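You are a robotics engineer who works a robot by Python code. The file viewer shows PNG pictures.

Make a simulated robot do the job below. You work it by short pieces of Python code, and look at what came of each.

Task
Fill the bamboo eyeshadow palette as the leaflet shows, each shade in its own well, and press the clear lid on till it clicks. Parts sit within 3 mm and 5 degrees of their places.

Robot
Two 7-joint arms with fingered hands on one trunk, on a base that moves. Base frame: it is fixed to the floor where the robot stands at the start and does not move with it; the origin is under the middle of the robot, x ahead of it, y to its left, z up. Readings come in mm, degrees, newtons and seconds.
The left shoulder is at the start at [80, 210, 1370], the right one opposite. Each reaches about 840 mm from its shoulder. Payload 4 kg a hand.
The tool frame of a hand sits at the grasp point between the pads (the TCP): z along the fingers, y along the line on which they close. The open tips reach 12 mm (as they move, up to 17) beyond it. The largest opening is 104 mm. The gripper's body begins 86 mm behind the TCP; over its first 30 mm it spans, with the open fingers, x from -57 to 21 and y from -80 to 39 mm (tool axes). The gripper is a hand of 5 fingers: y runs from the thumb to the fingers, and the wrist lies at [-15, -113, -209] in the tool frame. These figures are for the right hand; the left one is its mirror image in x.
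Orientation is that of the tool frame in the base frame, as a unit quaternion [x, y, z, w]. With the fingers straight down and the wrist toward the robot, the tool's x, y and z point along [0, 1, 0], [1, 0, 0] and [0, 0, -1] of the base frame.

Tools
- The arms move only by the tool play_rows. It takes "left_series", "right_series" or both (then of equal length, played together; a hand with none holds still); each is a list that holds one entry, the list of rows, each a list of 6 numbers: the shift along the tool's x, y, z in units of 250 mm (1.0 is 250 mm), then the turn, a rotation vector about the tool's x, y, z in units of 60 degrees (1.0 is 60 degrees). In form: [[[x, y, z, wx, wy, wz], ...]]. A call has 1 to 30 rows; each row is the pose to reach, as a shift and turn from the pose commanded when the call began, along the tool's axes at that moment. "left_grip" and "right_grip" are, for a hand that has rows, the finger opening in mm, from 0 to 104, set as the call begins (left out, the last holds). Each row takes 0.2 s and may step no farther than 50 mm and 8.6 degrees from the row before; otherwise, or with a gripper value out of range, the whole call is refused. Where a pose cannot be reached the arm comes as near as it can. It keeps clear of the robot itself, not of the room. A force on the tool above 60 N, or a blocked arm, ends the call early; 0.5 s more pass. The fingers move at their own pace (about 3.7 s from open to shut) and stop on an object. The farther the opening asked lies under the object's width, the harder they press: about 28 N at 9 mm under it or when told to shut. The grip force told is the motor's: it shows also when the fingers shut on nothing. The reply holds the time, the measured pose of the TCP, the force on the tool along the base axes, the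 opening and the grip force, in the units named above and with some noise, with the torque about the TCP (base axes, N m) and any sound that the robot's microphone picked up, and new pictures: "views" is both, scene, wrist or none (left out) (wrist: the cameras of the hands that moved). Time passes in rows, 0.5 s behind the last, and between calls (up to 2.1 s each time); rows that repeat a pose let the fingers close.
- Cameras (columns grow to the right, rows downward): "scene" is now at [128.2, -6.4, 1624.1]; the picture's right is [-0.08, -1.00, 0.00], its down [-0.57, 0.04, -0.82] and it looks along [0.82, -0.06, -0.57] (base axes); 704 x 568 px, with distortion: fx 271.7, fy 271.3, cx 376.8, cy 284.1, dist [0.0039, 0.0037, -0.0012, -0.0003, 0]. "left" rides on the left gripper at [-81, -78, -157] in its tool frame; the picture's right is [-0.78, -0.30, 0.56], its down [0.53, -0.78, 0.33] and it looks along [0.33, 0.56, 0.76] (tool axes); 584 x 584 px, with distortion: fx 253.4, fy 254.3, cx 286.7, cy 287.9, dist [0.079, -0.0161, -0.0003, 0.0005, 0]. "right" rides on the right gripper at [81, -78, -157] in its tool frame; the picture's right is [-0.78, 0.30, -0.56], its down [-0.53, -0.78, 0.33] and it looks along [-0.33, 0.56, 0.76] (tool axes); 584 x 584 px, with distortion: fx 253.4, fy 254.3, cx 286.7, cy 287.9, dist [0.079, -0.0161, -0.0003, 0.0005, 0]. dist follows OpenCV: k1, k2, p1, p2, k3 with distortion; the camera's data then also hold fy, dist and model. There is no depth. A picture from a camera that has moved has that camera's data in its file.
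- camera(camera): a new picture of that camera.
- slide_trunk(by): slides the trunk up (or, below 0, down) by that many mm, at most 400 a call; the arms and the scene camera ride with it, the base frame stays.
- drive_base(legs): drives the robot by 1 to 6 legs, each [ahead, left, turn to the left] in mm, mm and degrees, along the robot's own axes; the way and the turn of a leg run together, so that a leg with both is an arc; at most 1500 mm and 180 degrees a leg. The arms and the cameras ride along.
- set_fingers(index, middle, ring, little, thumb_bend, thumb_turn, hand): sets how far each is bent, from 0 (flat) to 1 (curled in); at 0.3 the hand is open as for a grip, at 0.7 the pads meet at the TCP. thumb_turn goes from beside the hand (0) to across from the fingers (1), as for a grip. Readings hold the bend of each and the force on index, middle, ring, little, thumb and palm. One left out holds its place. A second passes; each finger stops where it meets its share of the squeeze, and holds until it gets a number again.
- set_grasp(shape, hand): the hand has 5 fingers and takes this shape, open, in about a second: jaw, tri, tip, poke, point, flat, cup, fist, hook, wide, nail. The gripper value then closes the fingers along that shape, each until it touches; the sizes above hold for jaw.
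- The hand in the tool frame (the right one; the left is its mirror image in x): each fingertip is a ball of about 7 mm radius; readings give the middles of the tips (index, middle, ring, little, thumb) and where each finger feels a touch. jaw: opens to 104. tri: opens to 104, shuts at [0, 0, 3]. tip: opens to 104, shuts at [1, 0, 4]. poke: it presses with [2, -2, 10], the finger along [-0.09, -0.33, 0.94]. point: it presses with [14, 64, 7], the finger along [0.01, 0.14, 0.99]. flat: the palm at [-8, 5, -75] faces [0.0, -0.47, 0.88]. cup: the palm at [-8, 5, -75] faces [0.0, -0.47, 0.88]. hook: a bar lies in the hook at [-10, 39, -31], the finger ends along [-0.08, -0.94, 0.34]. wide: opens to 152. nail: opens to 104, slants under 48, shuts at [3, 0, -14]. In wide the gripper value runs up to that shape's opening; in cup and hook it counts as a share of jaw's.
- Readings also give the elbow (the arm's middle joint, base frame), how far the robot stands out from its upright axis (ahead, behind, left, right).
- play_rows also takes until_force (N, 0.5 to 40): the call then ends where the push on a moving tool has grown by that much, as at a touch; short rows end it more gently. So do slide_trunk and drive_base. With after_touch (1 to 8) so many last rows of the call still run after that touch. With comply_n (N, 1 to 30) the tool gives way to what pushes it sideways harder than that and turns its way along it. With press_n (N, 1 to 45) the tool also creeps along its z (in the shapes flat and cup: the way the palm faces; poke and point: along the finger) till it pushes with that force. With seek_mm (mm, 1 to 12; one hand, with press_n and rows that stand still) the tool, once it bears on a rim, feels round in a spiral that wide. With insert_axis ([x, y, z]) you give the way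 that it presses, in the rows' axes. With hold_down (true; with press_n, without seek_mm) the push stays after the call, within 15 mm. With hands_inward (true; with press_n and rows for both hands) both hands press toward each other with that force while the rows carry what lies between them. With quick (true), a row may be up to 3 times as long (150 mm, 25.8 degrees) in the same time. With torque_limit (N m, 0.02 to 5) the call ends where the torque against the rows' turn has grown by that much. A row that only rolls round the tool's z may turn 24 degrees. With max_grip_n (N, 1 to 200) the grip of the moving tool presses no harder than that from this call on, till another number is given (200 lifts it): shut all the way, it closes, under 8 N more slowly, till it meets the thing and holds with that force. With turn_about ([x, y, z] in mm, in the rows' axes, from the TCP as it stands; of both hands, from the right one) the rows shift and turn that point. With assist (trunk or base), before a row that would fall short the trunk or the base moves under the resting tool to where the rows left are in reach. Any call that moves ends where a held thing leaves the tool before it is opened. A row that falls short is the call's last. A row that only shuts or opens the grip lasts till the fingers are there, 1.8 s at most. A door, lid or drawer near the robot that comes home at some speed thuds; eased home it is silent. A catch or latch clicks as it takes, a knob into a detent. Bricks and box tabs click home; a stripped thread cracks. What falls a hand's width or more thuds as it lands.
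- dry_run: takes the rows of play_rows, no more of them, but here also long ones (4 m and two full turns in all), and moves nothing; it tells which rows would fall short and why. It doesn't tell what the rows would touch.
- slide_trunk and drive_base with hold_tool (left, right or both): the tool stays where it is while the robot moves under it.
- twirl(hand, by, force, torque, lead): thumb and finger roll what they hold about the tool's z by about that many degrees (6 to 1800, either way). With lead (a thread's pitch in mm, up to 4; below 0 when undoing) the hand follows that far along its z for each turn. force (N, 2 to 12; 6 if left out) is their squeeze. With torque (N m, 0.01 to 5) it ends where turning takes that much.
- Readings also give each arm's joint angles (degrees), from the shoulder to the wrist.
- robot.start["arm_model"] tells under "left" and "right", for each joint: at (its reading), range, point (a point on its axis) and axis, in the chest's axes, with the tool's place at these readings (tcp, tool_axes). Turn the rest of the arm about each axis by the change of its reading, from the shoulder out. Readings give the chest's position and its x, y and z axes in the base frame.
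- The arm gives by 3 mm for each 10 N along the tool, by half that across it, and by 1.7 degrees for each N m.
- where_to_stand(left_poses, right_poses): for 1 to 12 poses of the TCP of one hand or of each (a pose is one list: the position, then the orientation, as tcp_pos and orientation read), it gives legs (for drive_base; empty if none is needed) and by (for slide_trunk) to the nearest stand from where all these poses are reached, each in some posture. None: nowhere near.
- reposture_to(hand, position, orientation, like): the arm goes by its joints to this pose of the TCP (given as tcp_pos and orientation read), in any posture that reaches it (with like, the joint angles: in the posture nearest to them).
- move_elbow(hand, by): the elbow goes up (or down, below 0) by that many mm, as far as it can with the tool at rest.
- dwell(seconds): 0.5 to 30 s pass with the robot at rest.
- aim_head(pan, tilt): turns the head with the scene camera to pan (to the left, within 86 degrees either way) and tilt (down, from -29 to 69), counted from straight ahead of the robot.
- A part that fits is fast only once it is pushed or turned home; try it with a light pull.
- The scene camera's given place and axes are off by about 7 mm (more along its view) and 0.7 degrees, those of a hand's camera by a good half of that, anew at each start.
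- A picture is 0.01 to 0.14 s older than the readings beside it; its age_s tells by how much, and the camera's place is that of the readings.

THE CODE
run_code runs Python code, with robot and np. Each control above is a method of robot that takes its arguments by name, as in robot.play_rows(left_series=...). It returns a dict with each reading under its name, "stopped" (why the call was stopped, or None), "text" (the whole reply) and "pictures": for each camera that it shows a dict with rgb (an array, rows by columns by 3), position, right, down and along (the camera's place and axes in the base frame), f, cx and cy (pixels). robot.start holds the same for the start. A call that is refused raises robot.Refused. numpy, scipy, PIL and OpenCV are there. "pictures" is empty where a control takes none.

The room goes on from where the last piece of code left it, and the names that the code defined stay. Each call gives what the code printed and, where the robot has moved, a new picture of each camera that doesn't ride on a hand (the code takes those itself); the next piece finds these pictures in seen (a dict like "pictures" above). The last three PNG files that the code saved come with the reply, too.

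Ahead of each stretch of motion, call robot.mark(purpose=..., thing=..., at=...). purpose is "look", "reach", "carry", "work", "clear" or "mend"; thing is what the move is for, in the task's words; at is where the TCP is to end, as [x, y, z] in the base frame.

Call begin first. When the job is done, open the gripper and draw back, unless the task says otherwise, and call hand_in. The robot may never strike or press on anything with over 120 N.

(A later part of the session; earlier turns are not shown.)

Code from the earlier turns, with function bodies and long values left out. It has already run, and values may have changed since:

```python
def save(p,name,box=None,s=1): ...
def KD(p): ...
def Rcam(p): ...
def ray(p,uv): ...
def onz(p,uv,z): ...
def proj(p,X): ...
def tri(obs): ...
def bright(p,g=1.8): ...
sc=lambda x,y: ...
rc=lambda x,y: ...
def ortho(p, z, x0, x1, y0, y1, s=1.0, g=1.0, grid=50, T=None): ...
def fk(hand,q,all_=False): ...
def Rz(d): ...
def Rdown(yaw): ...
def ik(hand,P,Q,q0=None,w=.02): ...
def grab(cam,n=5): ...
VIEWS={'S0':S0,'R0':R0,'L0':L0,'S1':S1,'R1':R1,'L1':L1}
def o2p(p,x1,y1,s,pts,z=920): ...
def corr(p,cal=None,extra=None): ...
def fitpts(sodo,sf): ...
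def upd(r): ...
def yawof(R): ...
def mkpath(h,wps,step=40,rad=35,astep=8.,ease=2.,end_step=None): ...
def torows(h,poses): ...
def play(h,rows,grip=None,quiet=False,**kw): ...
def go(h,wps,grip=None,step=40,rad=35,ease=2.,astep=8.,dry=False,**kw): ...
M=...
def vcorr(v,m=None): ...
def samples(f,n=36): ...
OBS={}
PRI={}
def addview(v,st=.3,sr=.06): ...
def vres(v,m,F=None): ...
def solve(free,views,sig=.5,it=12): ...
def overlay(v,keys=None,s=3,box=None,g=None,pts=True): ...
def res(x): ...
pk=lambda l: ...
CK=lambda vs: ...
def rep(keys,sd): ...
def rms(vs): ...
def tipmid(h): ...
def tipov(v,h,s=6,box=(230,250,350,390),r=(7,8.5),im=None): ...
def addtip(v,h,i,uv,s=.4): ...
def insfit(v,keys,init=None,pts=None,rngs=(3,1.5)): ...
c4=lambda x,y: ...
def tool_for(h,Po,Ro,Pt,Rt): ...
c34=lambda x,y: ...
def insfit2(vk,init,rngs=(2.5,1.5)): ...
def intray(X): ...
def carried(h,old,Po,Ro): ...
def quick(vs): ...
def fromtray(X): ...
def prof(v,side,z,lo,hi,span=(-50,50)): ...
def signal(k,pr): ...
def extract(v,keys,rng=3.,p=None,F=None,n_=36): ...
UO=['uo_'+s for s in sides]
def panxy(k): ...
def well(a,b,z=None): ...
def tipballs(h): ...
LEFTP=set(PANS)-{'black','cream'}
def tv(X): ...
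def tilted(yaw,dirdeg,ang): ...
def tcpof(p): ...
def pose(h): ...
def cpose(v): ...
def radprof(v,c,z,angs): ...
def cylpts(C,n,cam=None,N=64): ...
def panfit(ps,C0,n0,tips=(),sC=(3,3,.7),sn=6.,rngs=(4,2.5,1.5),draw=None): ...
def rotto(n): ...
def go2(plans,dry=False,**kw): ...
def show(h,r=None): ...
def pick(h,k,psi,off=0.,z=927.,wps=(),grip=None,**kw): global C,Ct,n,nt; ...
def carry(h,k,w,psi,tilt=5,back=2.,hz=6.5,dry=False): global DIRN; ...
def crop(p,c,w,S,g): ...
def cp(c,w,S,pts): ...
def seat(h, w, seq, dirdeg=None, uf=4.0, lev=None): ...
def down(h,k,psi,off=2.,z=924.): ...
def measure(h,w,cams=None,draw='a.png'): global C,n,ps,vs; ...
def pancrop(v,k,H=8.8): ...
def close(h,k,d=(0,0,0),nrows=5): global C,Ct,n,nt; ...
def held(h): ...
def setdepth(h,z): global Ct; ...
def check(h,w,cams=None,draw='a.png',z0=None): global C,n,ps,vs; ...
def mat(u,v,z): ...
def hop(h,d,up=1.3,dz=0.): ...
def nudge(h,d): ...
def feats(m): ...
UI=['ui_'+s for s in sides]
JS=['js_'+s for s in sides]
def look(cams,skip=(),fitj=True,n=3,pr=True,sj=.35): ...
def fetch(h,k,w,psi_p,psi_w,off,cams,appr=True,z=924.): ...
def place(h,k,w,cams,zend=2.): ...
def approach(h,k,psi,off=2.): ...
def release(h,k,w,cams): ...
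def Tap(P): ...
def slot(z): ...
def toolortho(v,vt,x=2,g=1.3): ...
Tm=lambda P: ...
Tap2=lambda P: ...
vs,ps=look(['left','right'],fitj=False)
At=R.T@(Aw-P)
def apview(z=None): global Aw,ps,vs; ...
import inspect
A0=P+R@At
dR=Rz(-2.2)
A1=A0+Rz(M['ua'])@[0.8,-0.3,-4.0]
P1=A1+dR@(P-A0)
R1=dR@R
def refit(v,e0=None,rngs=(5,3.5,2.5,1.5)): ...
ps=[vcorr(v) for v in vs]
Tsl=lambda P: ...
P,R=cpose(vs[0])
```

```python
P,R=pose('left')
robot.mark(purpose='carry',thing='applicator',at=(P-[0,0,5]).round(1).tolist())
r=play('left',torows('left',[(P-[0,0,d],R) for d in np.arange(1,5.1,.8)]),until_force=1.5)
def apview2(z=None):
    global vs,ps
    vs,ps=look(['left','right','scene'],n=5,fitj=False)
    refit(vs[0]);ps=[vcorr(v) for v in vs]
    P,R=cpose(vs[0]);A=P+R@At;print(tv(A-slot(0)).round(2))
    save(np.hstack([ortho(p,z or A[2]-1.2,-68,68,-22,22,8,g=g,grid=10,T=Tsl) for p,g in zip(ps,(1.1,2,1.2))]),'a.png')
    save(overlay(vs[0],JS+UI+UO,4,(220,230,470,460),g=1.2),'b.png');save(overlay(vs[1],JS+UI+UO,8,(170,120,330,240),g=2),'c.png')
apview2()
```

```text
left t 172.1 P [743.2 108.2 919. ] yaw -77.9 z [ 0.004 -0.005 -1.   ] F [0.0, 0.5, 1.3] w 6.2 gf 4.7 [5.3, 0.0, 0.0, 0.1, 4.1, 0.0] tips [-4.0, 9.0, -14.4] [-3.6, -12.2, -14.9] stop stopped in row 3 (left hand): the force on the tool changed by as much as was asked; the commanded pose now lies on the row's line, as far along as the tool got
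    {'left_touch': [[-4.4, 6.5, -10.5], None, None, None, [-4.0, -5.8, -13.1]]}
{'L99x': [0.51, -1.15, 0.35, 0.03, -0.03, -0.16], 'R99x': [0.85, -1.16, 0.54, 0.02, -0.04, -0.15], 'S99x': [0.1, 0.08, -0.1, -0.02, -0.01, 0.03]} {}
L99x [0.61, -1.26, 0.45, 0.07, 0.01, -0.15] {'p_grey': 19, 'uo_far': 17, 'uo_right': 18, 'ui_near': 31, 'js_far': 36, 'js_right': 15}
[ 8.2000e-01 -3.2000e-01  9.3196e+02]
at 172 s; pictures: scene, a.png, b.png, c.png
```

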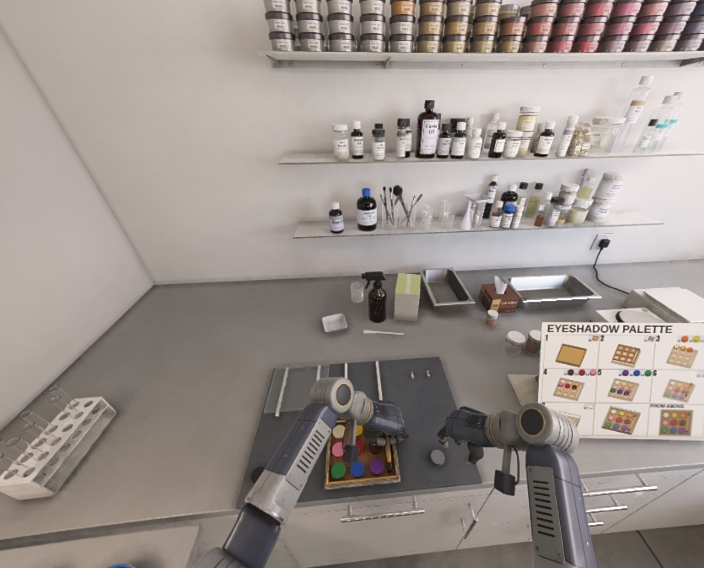

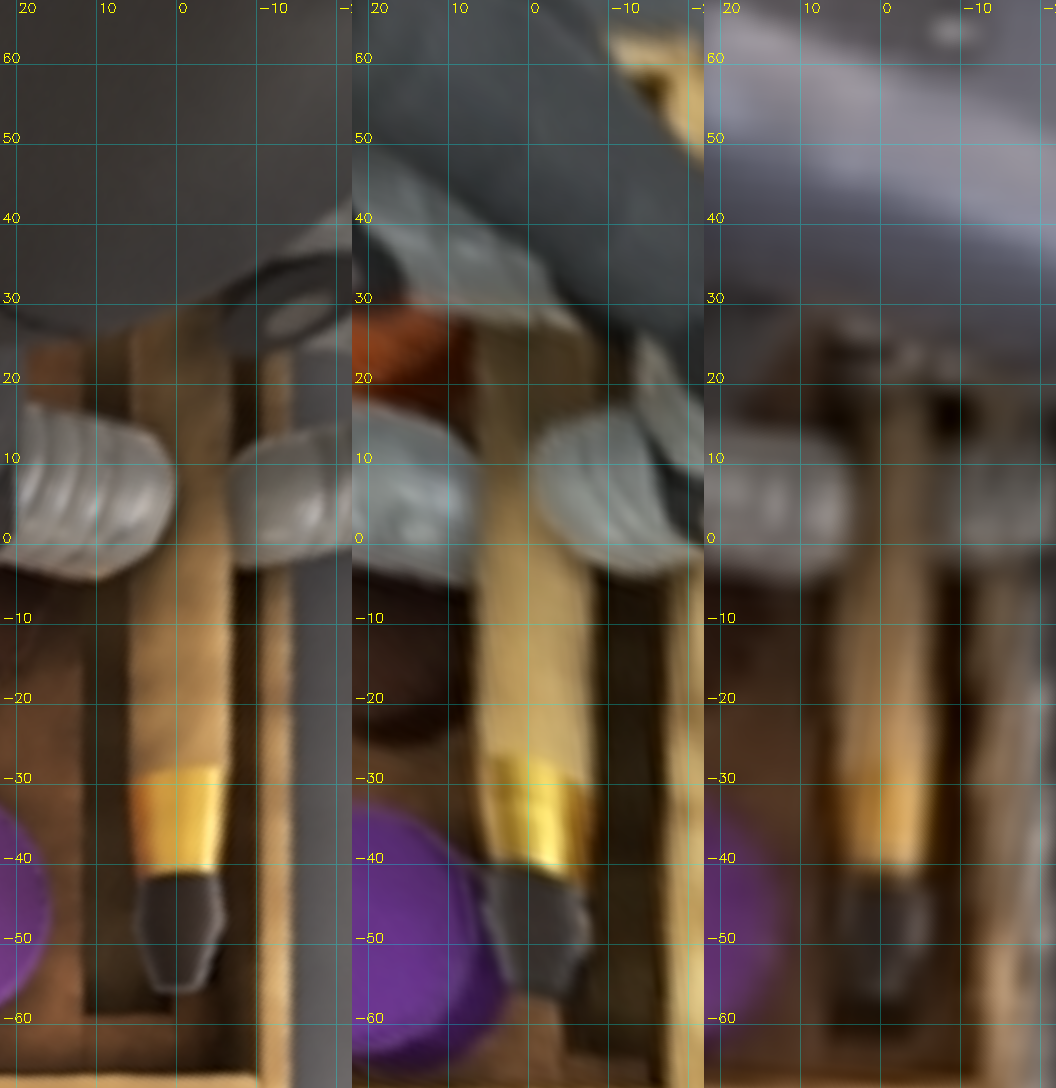

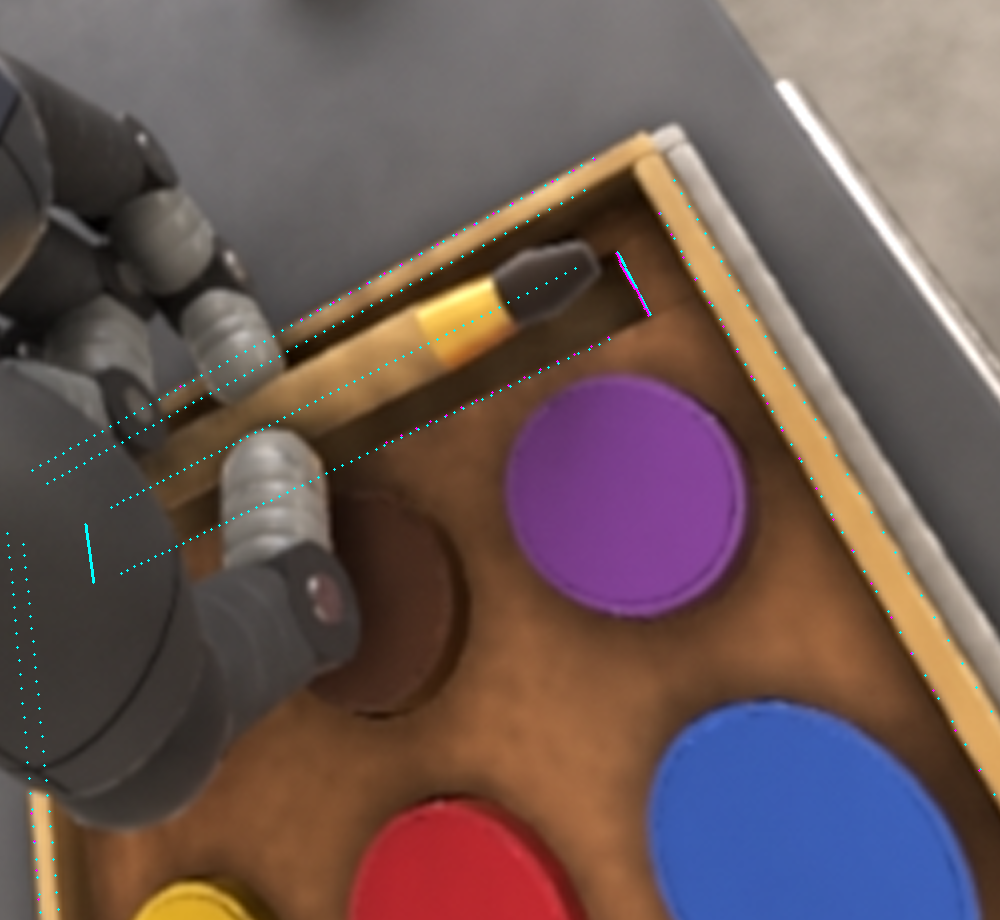

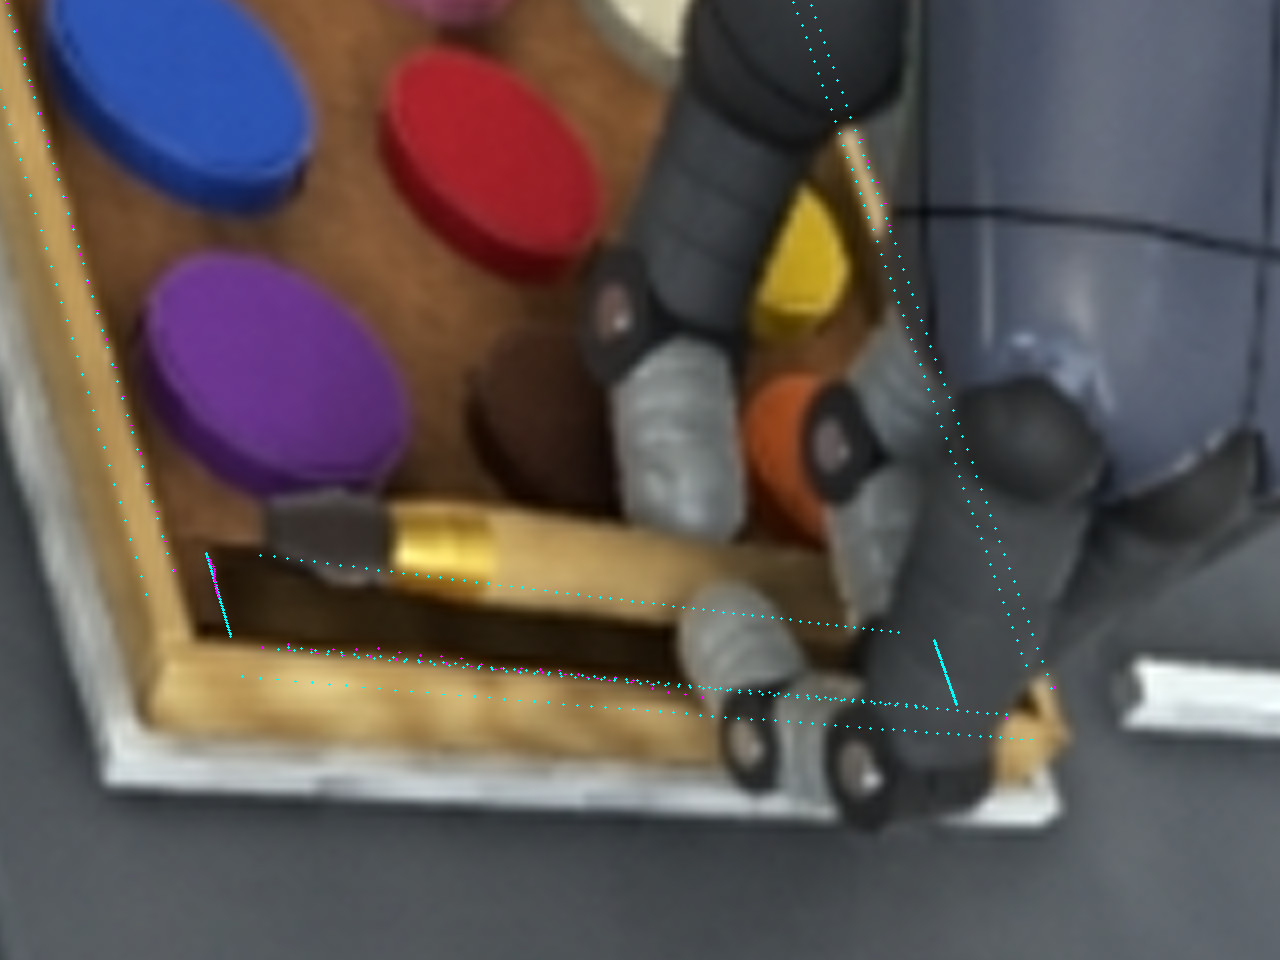

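```python
P,R=pose('left')
robot.mark(purpose='clear',thing='applicator',at=(P+[0,0,1]).round(1).tolist())
D=Rz(8)@[0,0.2,0]
r=play('left',torows('left',[(P+D+[0,0,d],R) for d in (0.4,0.7,1.0)]),grip=20)
apview2(918.6)
print(r['text'][-300:])
```

```text
left t 174.0 P [743.5 109.4 919.9] yaw -78.0 z [ 0.003 -0.004 -1.   ] F [-0.7, 0.9, -0.5] w 18.7 gf 0.1 [0.0, 0.0, 0.0, 0.0, 0.0, 0.0] tips [-2.3, 16.6, -14.7] [-3.5, -18.2, -14.6] stop 
{'L100x': [0.11, -1.73, 0.55, 0.04, -0.03, -0.13], 'R100x': [0.52, -0.96, 0.65, -0.0, -0.02, -0.18], 'S100x': [0.09, 0.07, -0.13, -0.02, 0.0, 0.03]} {}
L100x [0.16, -2.0, 0.59, 0.1, -0.02, -0.12] {'p_grey': 19, 'uo_far': 17, 'uo_right': 18, 'ui_near': 31, 'js_far': 36}
[8.8000e-01 3.0000e-01 9.3303e+02]
of: [90.0, -210.0]
trunk travel left (down, up): [-746.0, 94.0]
robot x, y, heading: [297.4, 99.0, 7.9]
stands out: [507.0, 270.0, 281.0, 352.0]
chest position: [300.7, 98.3, 1370.7]
chest axes: [[0.9907, 0.1364, -0.002], [-0.1364, 0.9907, 0.0005], [0.002, -0.0002, 1.0]]
head pan, tilt: [-4.5, 34.9]
at 174 s; pictures: scene, a.png, b.png, c.png
```

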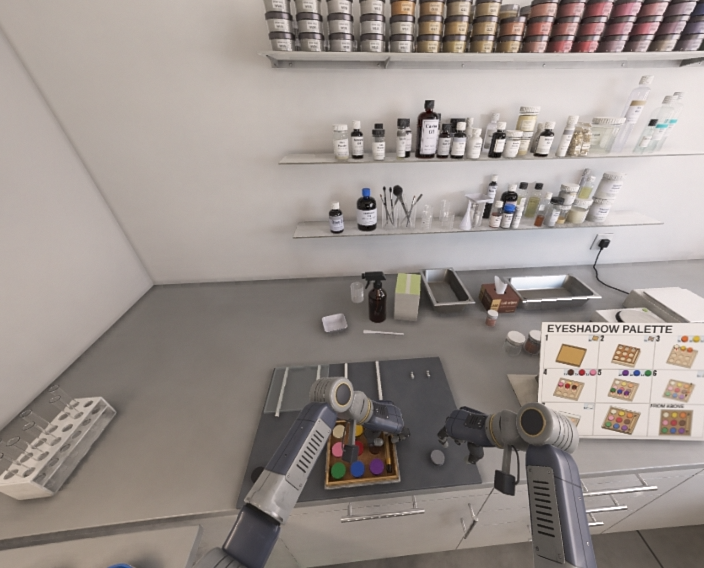

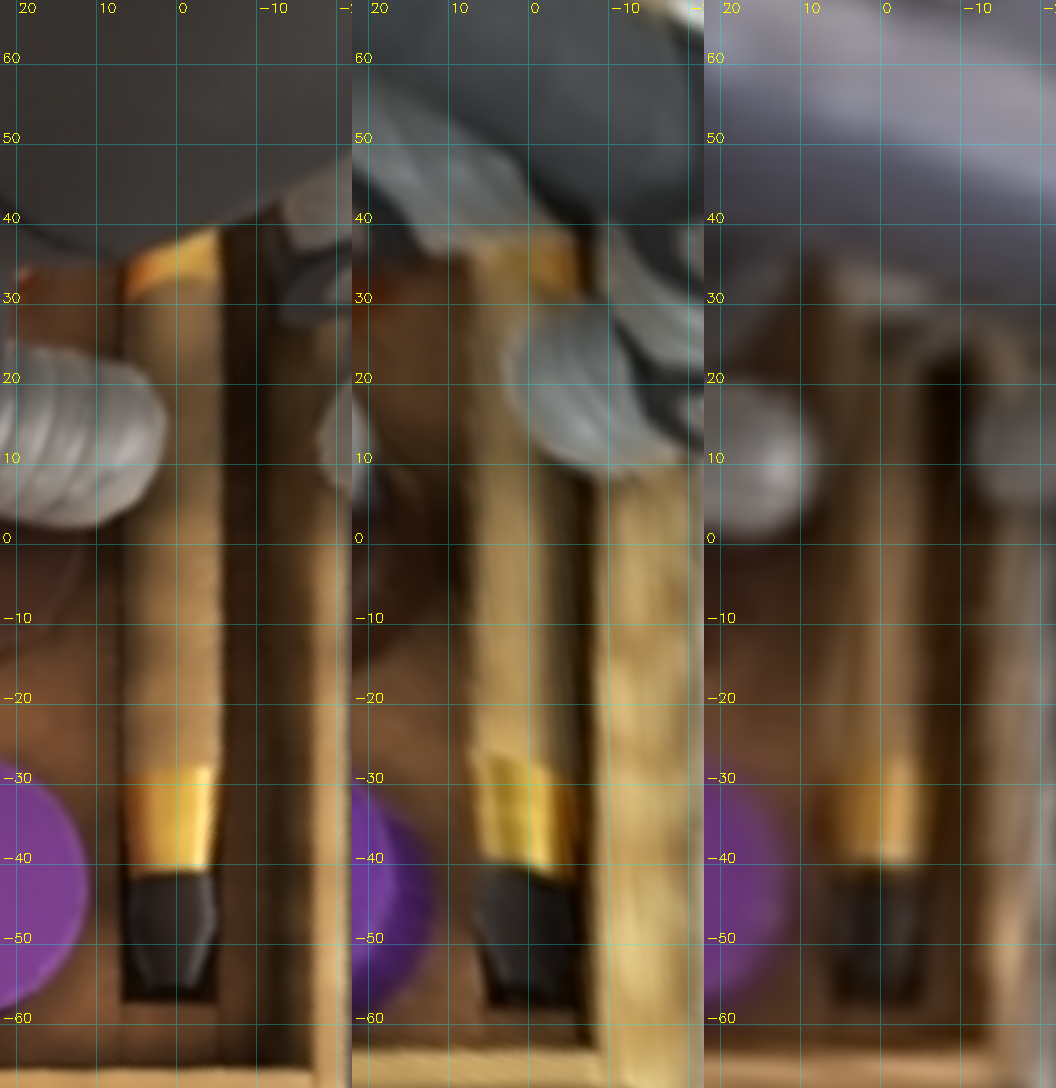

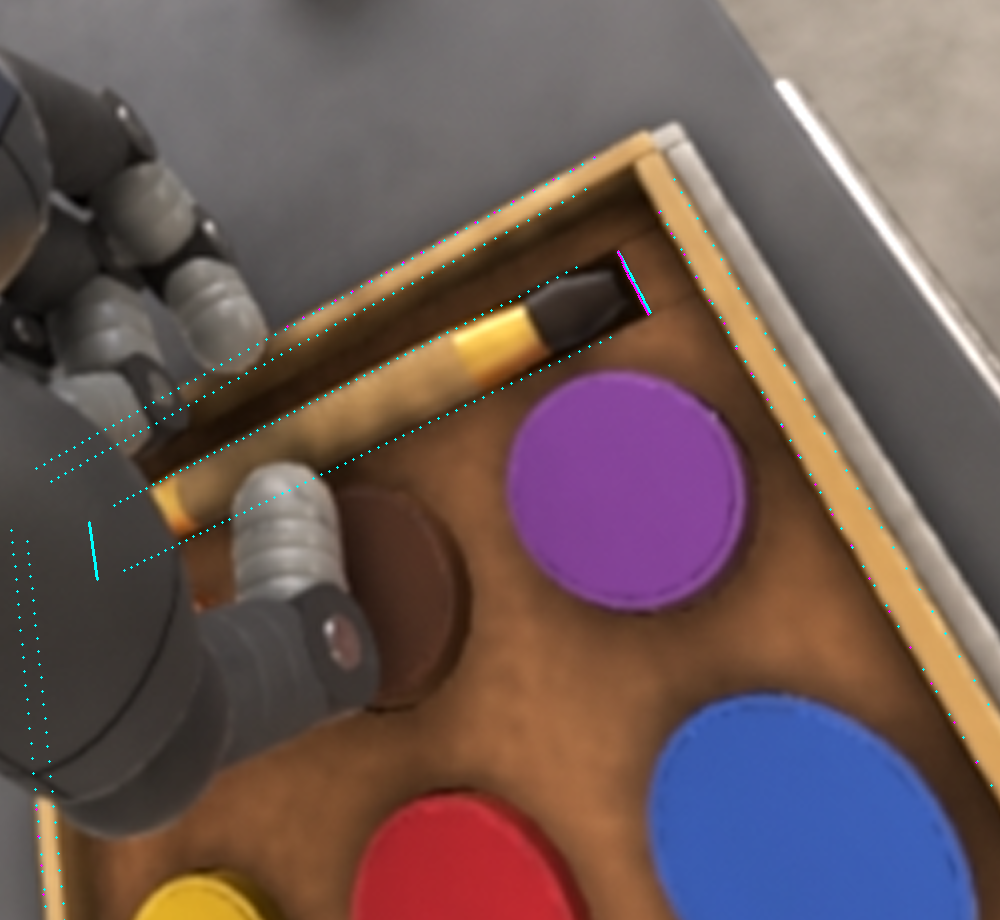

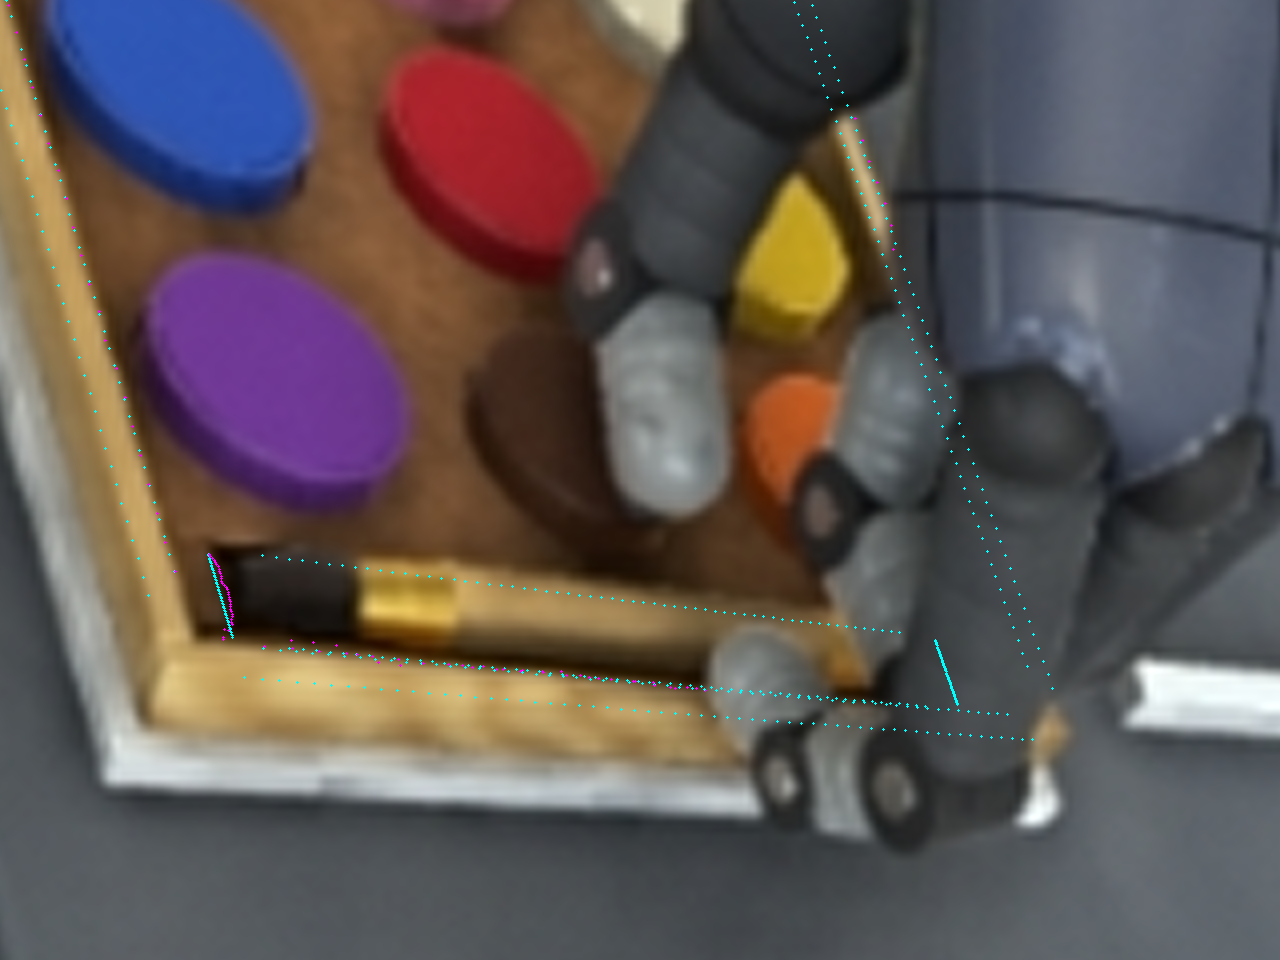

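```python
LV=['R77x','R21x','L26x','L55x','R85x','R1']
for v in LV: print(v,vcorr(v)['position'].round(0))
ims=[ortho(vcorr(v),921.5,90,280,75,275,3,g=(2 if v[0]=='R' else 1.2),grid=20,T=Tm) for v in LV]
save(np.vstack([np.hstack(ims[:3]),np.hstack(ims[3:])]),'a.png')
save(np.hstack([bright(VIEWS[v],2 if v[0]=='R' else 1.2) for v in LV[:2]]),'b.png',s=1.6)
save(np.hstack([bright(VIEWS[v],2 if v[0]=='R' else 1.2) for v in LV[2:4]]),'c.png',s=1.6)
```

```text
R77x [ 758.  309. 1105.]
R21x [ 744.  346. 1088.]
L26x [ 867.  181. 1100.]
L55x [ 644.  419. 1128.]
R85x [ 601.  -73. 1126.]
R1 [ 775.  186. 1295.]
at 174 s; pictures: a.png, b.png, c.png
```

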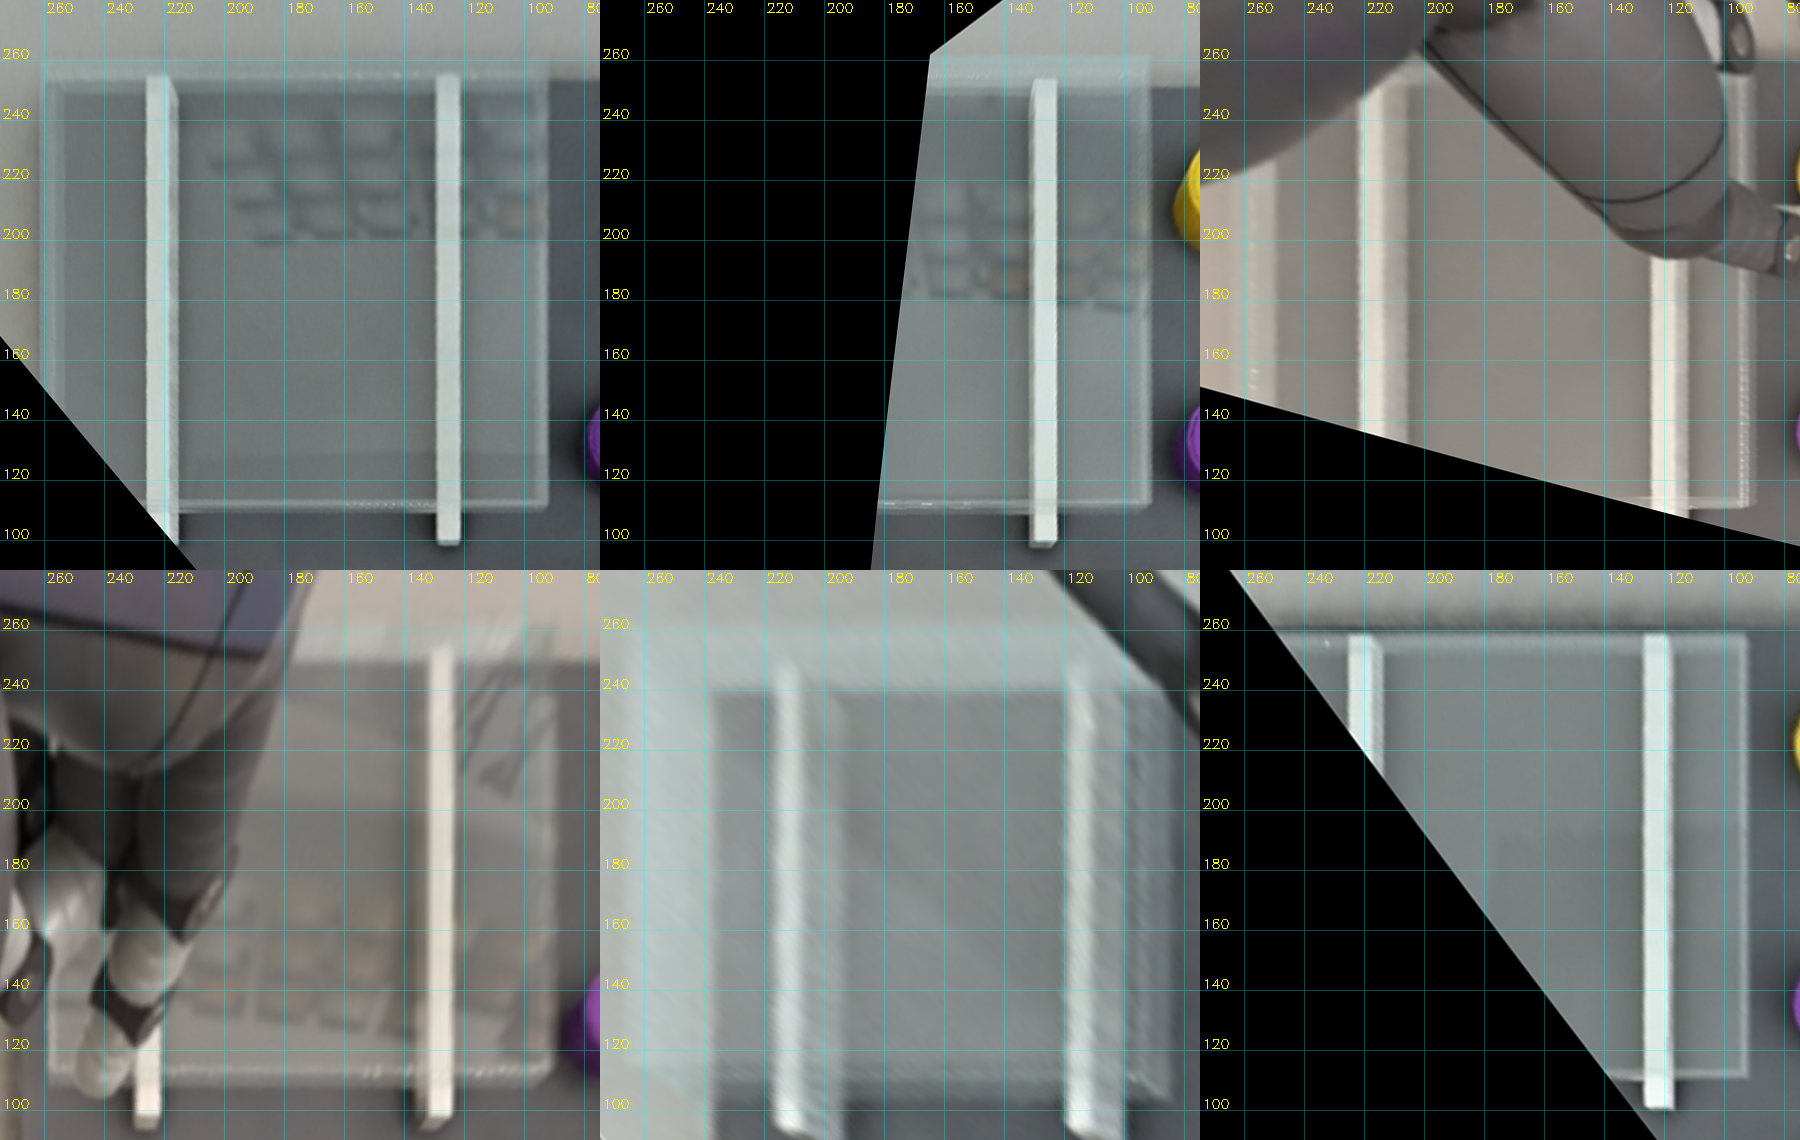

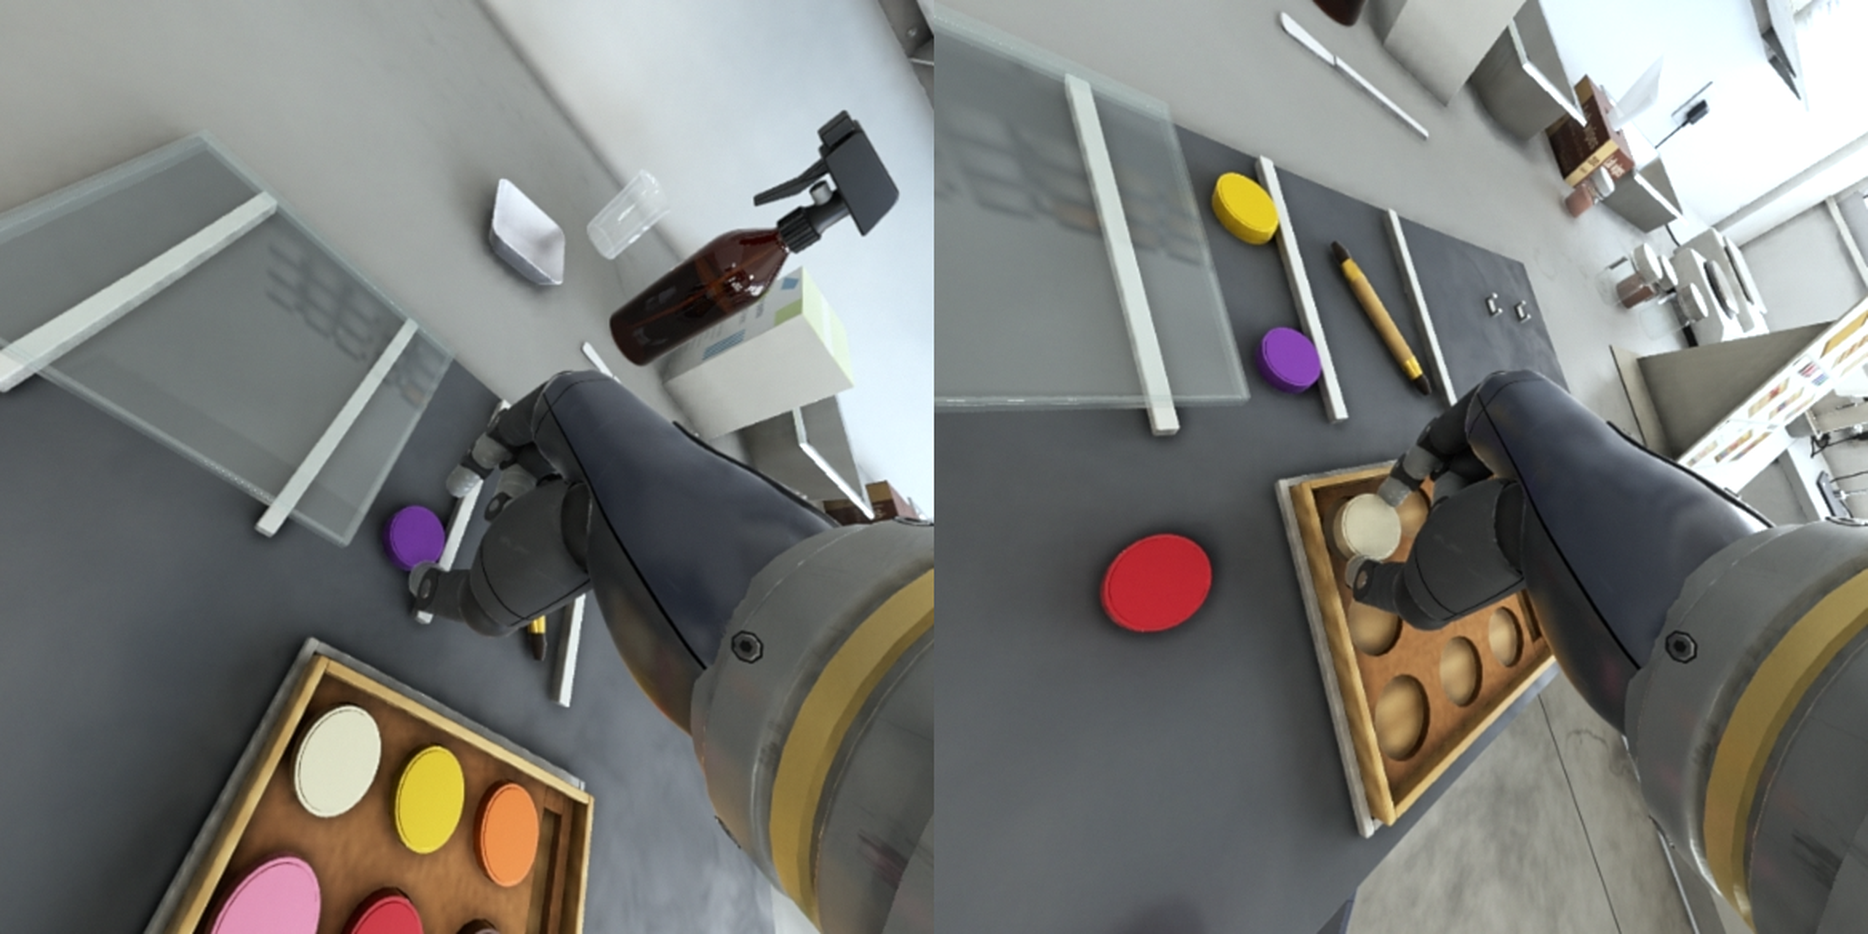

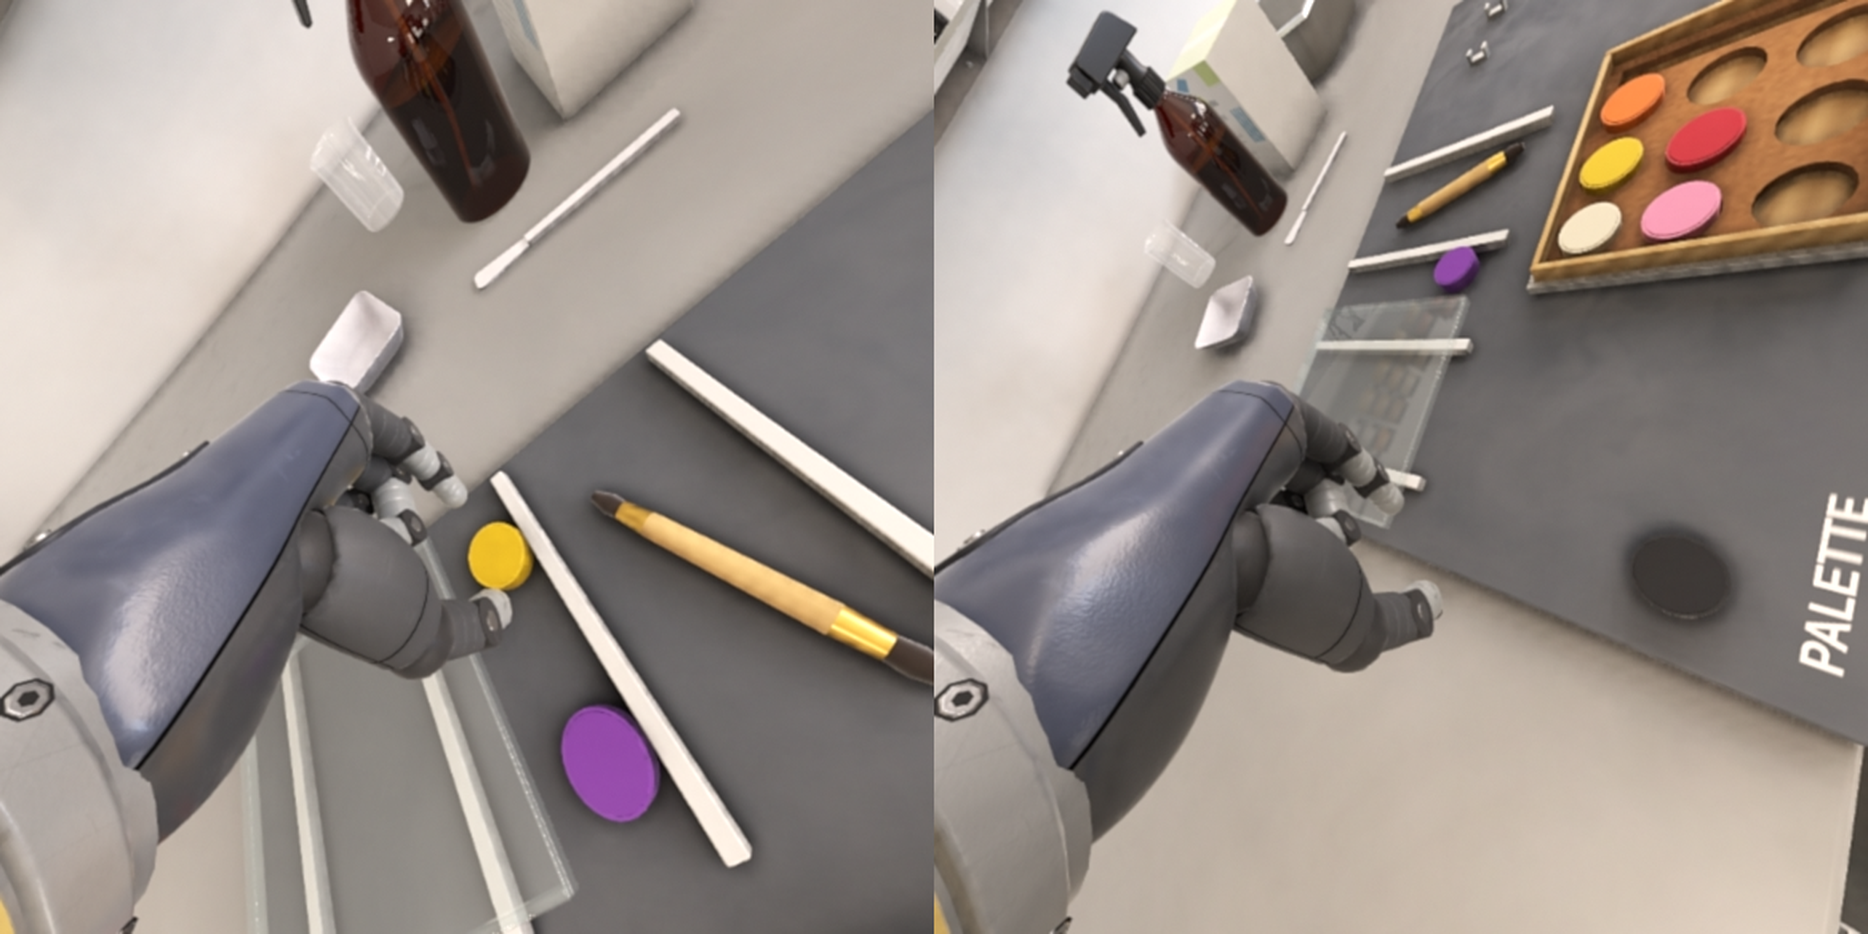

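```python
def stretch(im,lo=1,hi=99.5):
    a=im.astype(float);l,h=np.percentile(a,[lo,hi]);return np.clip((a-l)/(h-l)*255,0,255).astype(np.uint8)
ims=[]
for v,uv in [('R77x',(112,96)),('R21x',(112,96)),('L26x',(112,96)),('L55x',(112,96)),('R77x',(255,256)),('L55x',(112,256))]:
    p=vcorr(v);c=proj(p,mat(uv[0],uv[1],921))[0]
    ims.append(stretch(crop(p,c,30,10,2 if v[0]=='R' else 1.2),1,92))
save(np.vstack([np.hstack(ims[:3]),np.hstack(ims[3:])]),'a.png')
# list the views close to the lid
L=[]
for v,p in VIEWS.items():
    if p['cam']=='scene':continue
    q=vcorr(v);C=np.array([mat(a,b,921) for a,b in [(111,93),(111,258),(256,258),(256,93)]])
    Xc=(C-q['position'])@Rcam(q);uv=proj(q,C)
    ok=(Xc[:,2]>0)&(uv>5).all(1)&(uv<579).all(1)&(np.hypot(Xc[:,0],Xc[:,1])/Xc[:,2]<1.8)
    d=np.linalg.norm(C-q['position'],axis=1)
    if ok.any() and d[ok].min()<290:print(v,tv(q['position']-mat(0,0,0)).round(0),ok.astype(int),d.round(0))
```

```text
R10 [ -43.  -81. 1087.] [1 1 1 1] [285. 408. 481. 384.]
R12 [ -42.  -60. 1107.] [1 0 0 1] [286. 399. 474. 384.]
R20x [ -38.  -65. 1083.] [1 0 0 1] [271. 391. 466. 371.]
R21x [  41.  172. 1088.] [1 0 0 1] [197. 200. 285. 283.]
R22x [  42.  172. 1084.] [1 0 0 1] [194. 197. 282. 280.]
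R23x [  38.  167. 1088.] [1 0 0 1] [197. 204. 289. 284.]
R24x [  36.  166. 1089.] [1 0 0 1] [197. 205. 291. 286.]
R25x [  36.  165. 1088.] [1 0 0 1] [197. 206. 292. 286.]
L26x [ 141.   -8. 1100.] [1 0 1 1] [208. 322. 341. 236.]
L27x [ 143.   -9. 1080.] [0 0 1 1] [192. 312. 331. 220.]
L28x [ 141.   -5. 1075.] [0 0 1 1] [185. 307. 326. 216.]
L29x [ 142.   -8. 1077.] [0 0 1 1] [189. 310. 329. 218.]
L30x [ -52.   31. 1097.] [1 0 0 1] [248. 330. 421. 360.]
L31x [ -41.   13. 1095.] [1 0 0 1] [244. 337. 423. 353.]
L32x [ -42.   13. 1094.] [1 0 0 1] [244. 336. 423. 354.]
L33x [ -72.  236. 1097.] [1 1 1 1] [291. 254. 372. 398.]
L34x [ -71.  235. 1076.] [1 1 1 1] [278. 240. 363. 389.]
L35x [ -70.  236. 1076.] [1 1 1 1] [278. 239. 361. 388.]
L36x [ -70.  236. 1074.] [1 1 1 1] [276. 238. 360. 387.]
L37x [ -45.   -7. 1096.] [1 0 0 1] [255. 354. 438. 363.]
L38x [ -48.   -9. 1088.] [1 0 0 1] [252. 353. 438. 362.]
L39x [ -49.   -9. 1088.] [1 0 0 1] [253. 353. 438. 362.]
L43x [ -91.   31. 1097.] [1 1 1 1] [275. 351. 450. 394.]
L44x [ -93.   28. 1087.] [1 1 1 1] [271. 349. 450. 392.]
L45x [ -92.   28. 1087.] [1 1 1 1] [270. 349. 449. 391.]
L46x [ -92.   29. 1088.] [1 1 1 1] [271. 349. 449. 392.]
L47x [ -61.  117. 1098.] [1 1 1 1] [248. 285. 390. 364.]
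L48x [ -60.  117. 1075.] [1 1 1 1] [231. 270. 379. 352.]
L49x [ -59.  116. 1073.] [1 1 1 1] [230. 269. 378. 351.]
L50x [ -93.   19. 1100.] [1 0 1 1] [282. 362. 460. 400.]
L51x [ -94.   17. 1090.] [1 0 0 1] [277. 359. 458. 396.]
L52x [ -97.   17. 1089.] [1 0 0 1] [278. 360. 459. 398.]
L53x [ -95.   18. 1090.] [1 0 0 1] [277. 358. 457. 397.]
L54x [ -95.   18. 1090.] [1 0 0 1] [277. 358. 457. 397.]
L55x [ -47.  258. 1128.] [1 1 1 1] [309. 261. 367. 403.]
L57x [ -47.  258. 1129.] [1 1 1 1] [309. 261. 367. 403.]
L58x [ -47.  259. 1127.] [1 1 1 1] [308. 260. 367. 402.]
L59x [ -47.  259. 1127.] [1 1 1 1] [308. 260. 366. 402.]
L60x [ -47.  259. 1128.] [1 1 1 1] [308. 260. 367. 402.]
L61x [ -47.  259. 1127.] [1 1 1 1] [308. 260. 367. 402.]
L62x [ -47.  259. 1127.] [1 1 1 1] [308. 260. 367. 402.]
L63x [ -47.  257. 1128.] [1 1 1 1] [308. 260. 367. 402.]
L67x [ -47.  259. 1128.] [1 1 1 1] [309. 260. 367. 403.]
L68x [ -47.  259. 1128.] [1 1 1 1] [309. 260. 367. 403.]
L69x [ -47.  259. 1127.] [1 1 1 1] [308. 260. 366. 402.]
L70x [ -46.  258. 1127.] [1 1 1 1] [307. 260. 366. 401.]
L74x [ -47.  258. 1128.] [1 1 1 1] [308. 260. 367. 402.]
L75x [ -47.  258. 1128.] [1 1 1 1] [308. 260. 367. 402.]
L76x [ -47.  259. 1128.] [1 1 1 1] [308. 260. 367. 402.]
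R77x [  50.  133. 1105.] [1 0 1 1] [198. 230. 303. 279.]
L77x [ -47.  259. 1127.] [1 1 1 1] [308. 260. 367. 402.]
R78x [  50.  133. 1105.] [1 0 1 1] [198. 230. 303. 279.]
R79x [  50.  135. 1082.] [1 0 1 1] [177. 212. 289. 265.]
R80x [  49.  134. 1082.] [1 0 1 1] [177. 213. 290. 265.]
L81x [ -47.  259. 1128.] [1 1 1 1] [309. 260. 367. 403.]
L82x [ -47.  259. 1128.] [1 1 1 1] [309. 260. 367. 403.]
L83x [ -47.  259. 1128.] [1 1 1 1] [309. 260. 367. 403.]
L84x [ -48.  259. 1128.] [1 1 1 1] [309. 260. 367. 403.]
L85x [  66.   17. 1102.] [1 0 0 1] [201. 304. 356. 273.]
L86x [  68.   21. 1072.] [0 0 0 1] [173. 285. 339. 252.]
L87x [  69.   19. 1073.] [0 0 0 1] [174. 286. 339. 252.]
L88x [  56.   18. 1111.] [1 0 0 1] [211. 310. 365. 285.]
L89x [  67.   19. 1073.] [0 0 0 1] [175. 287. 341. 254.]
L90x [  67.   20. 1073.] [0 0 0 1] [174. 286. 340. 253.]
L91x [  66.   19. 1086.] [0 0 0 1] [186. 294. 347. 262.]
L92x [  69.   20. 1071.] [0 0 0 1] [172. 285. 338. 250.]
L93x [  70.   23. 1054.] [0 0 0 1] [155. 273. 327. 238.]
L94x [  69.   24. 1053.] [0 0 0 1] [155. 272. 327. 239.]
L95x [  70.   24. 1078.] [0 0 0 1] [176. 285. 338. 253.]
at 174 s; pictures: a.png
```

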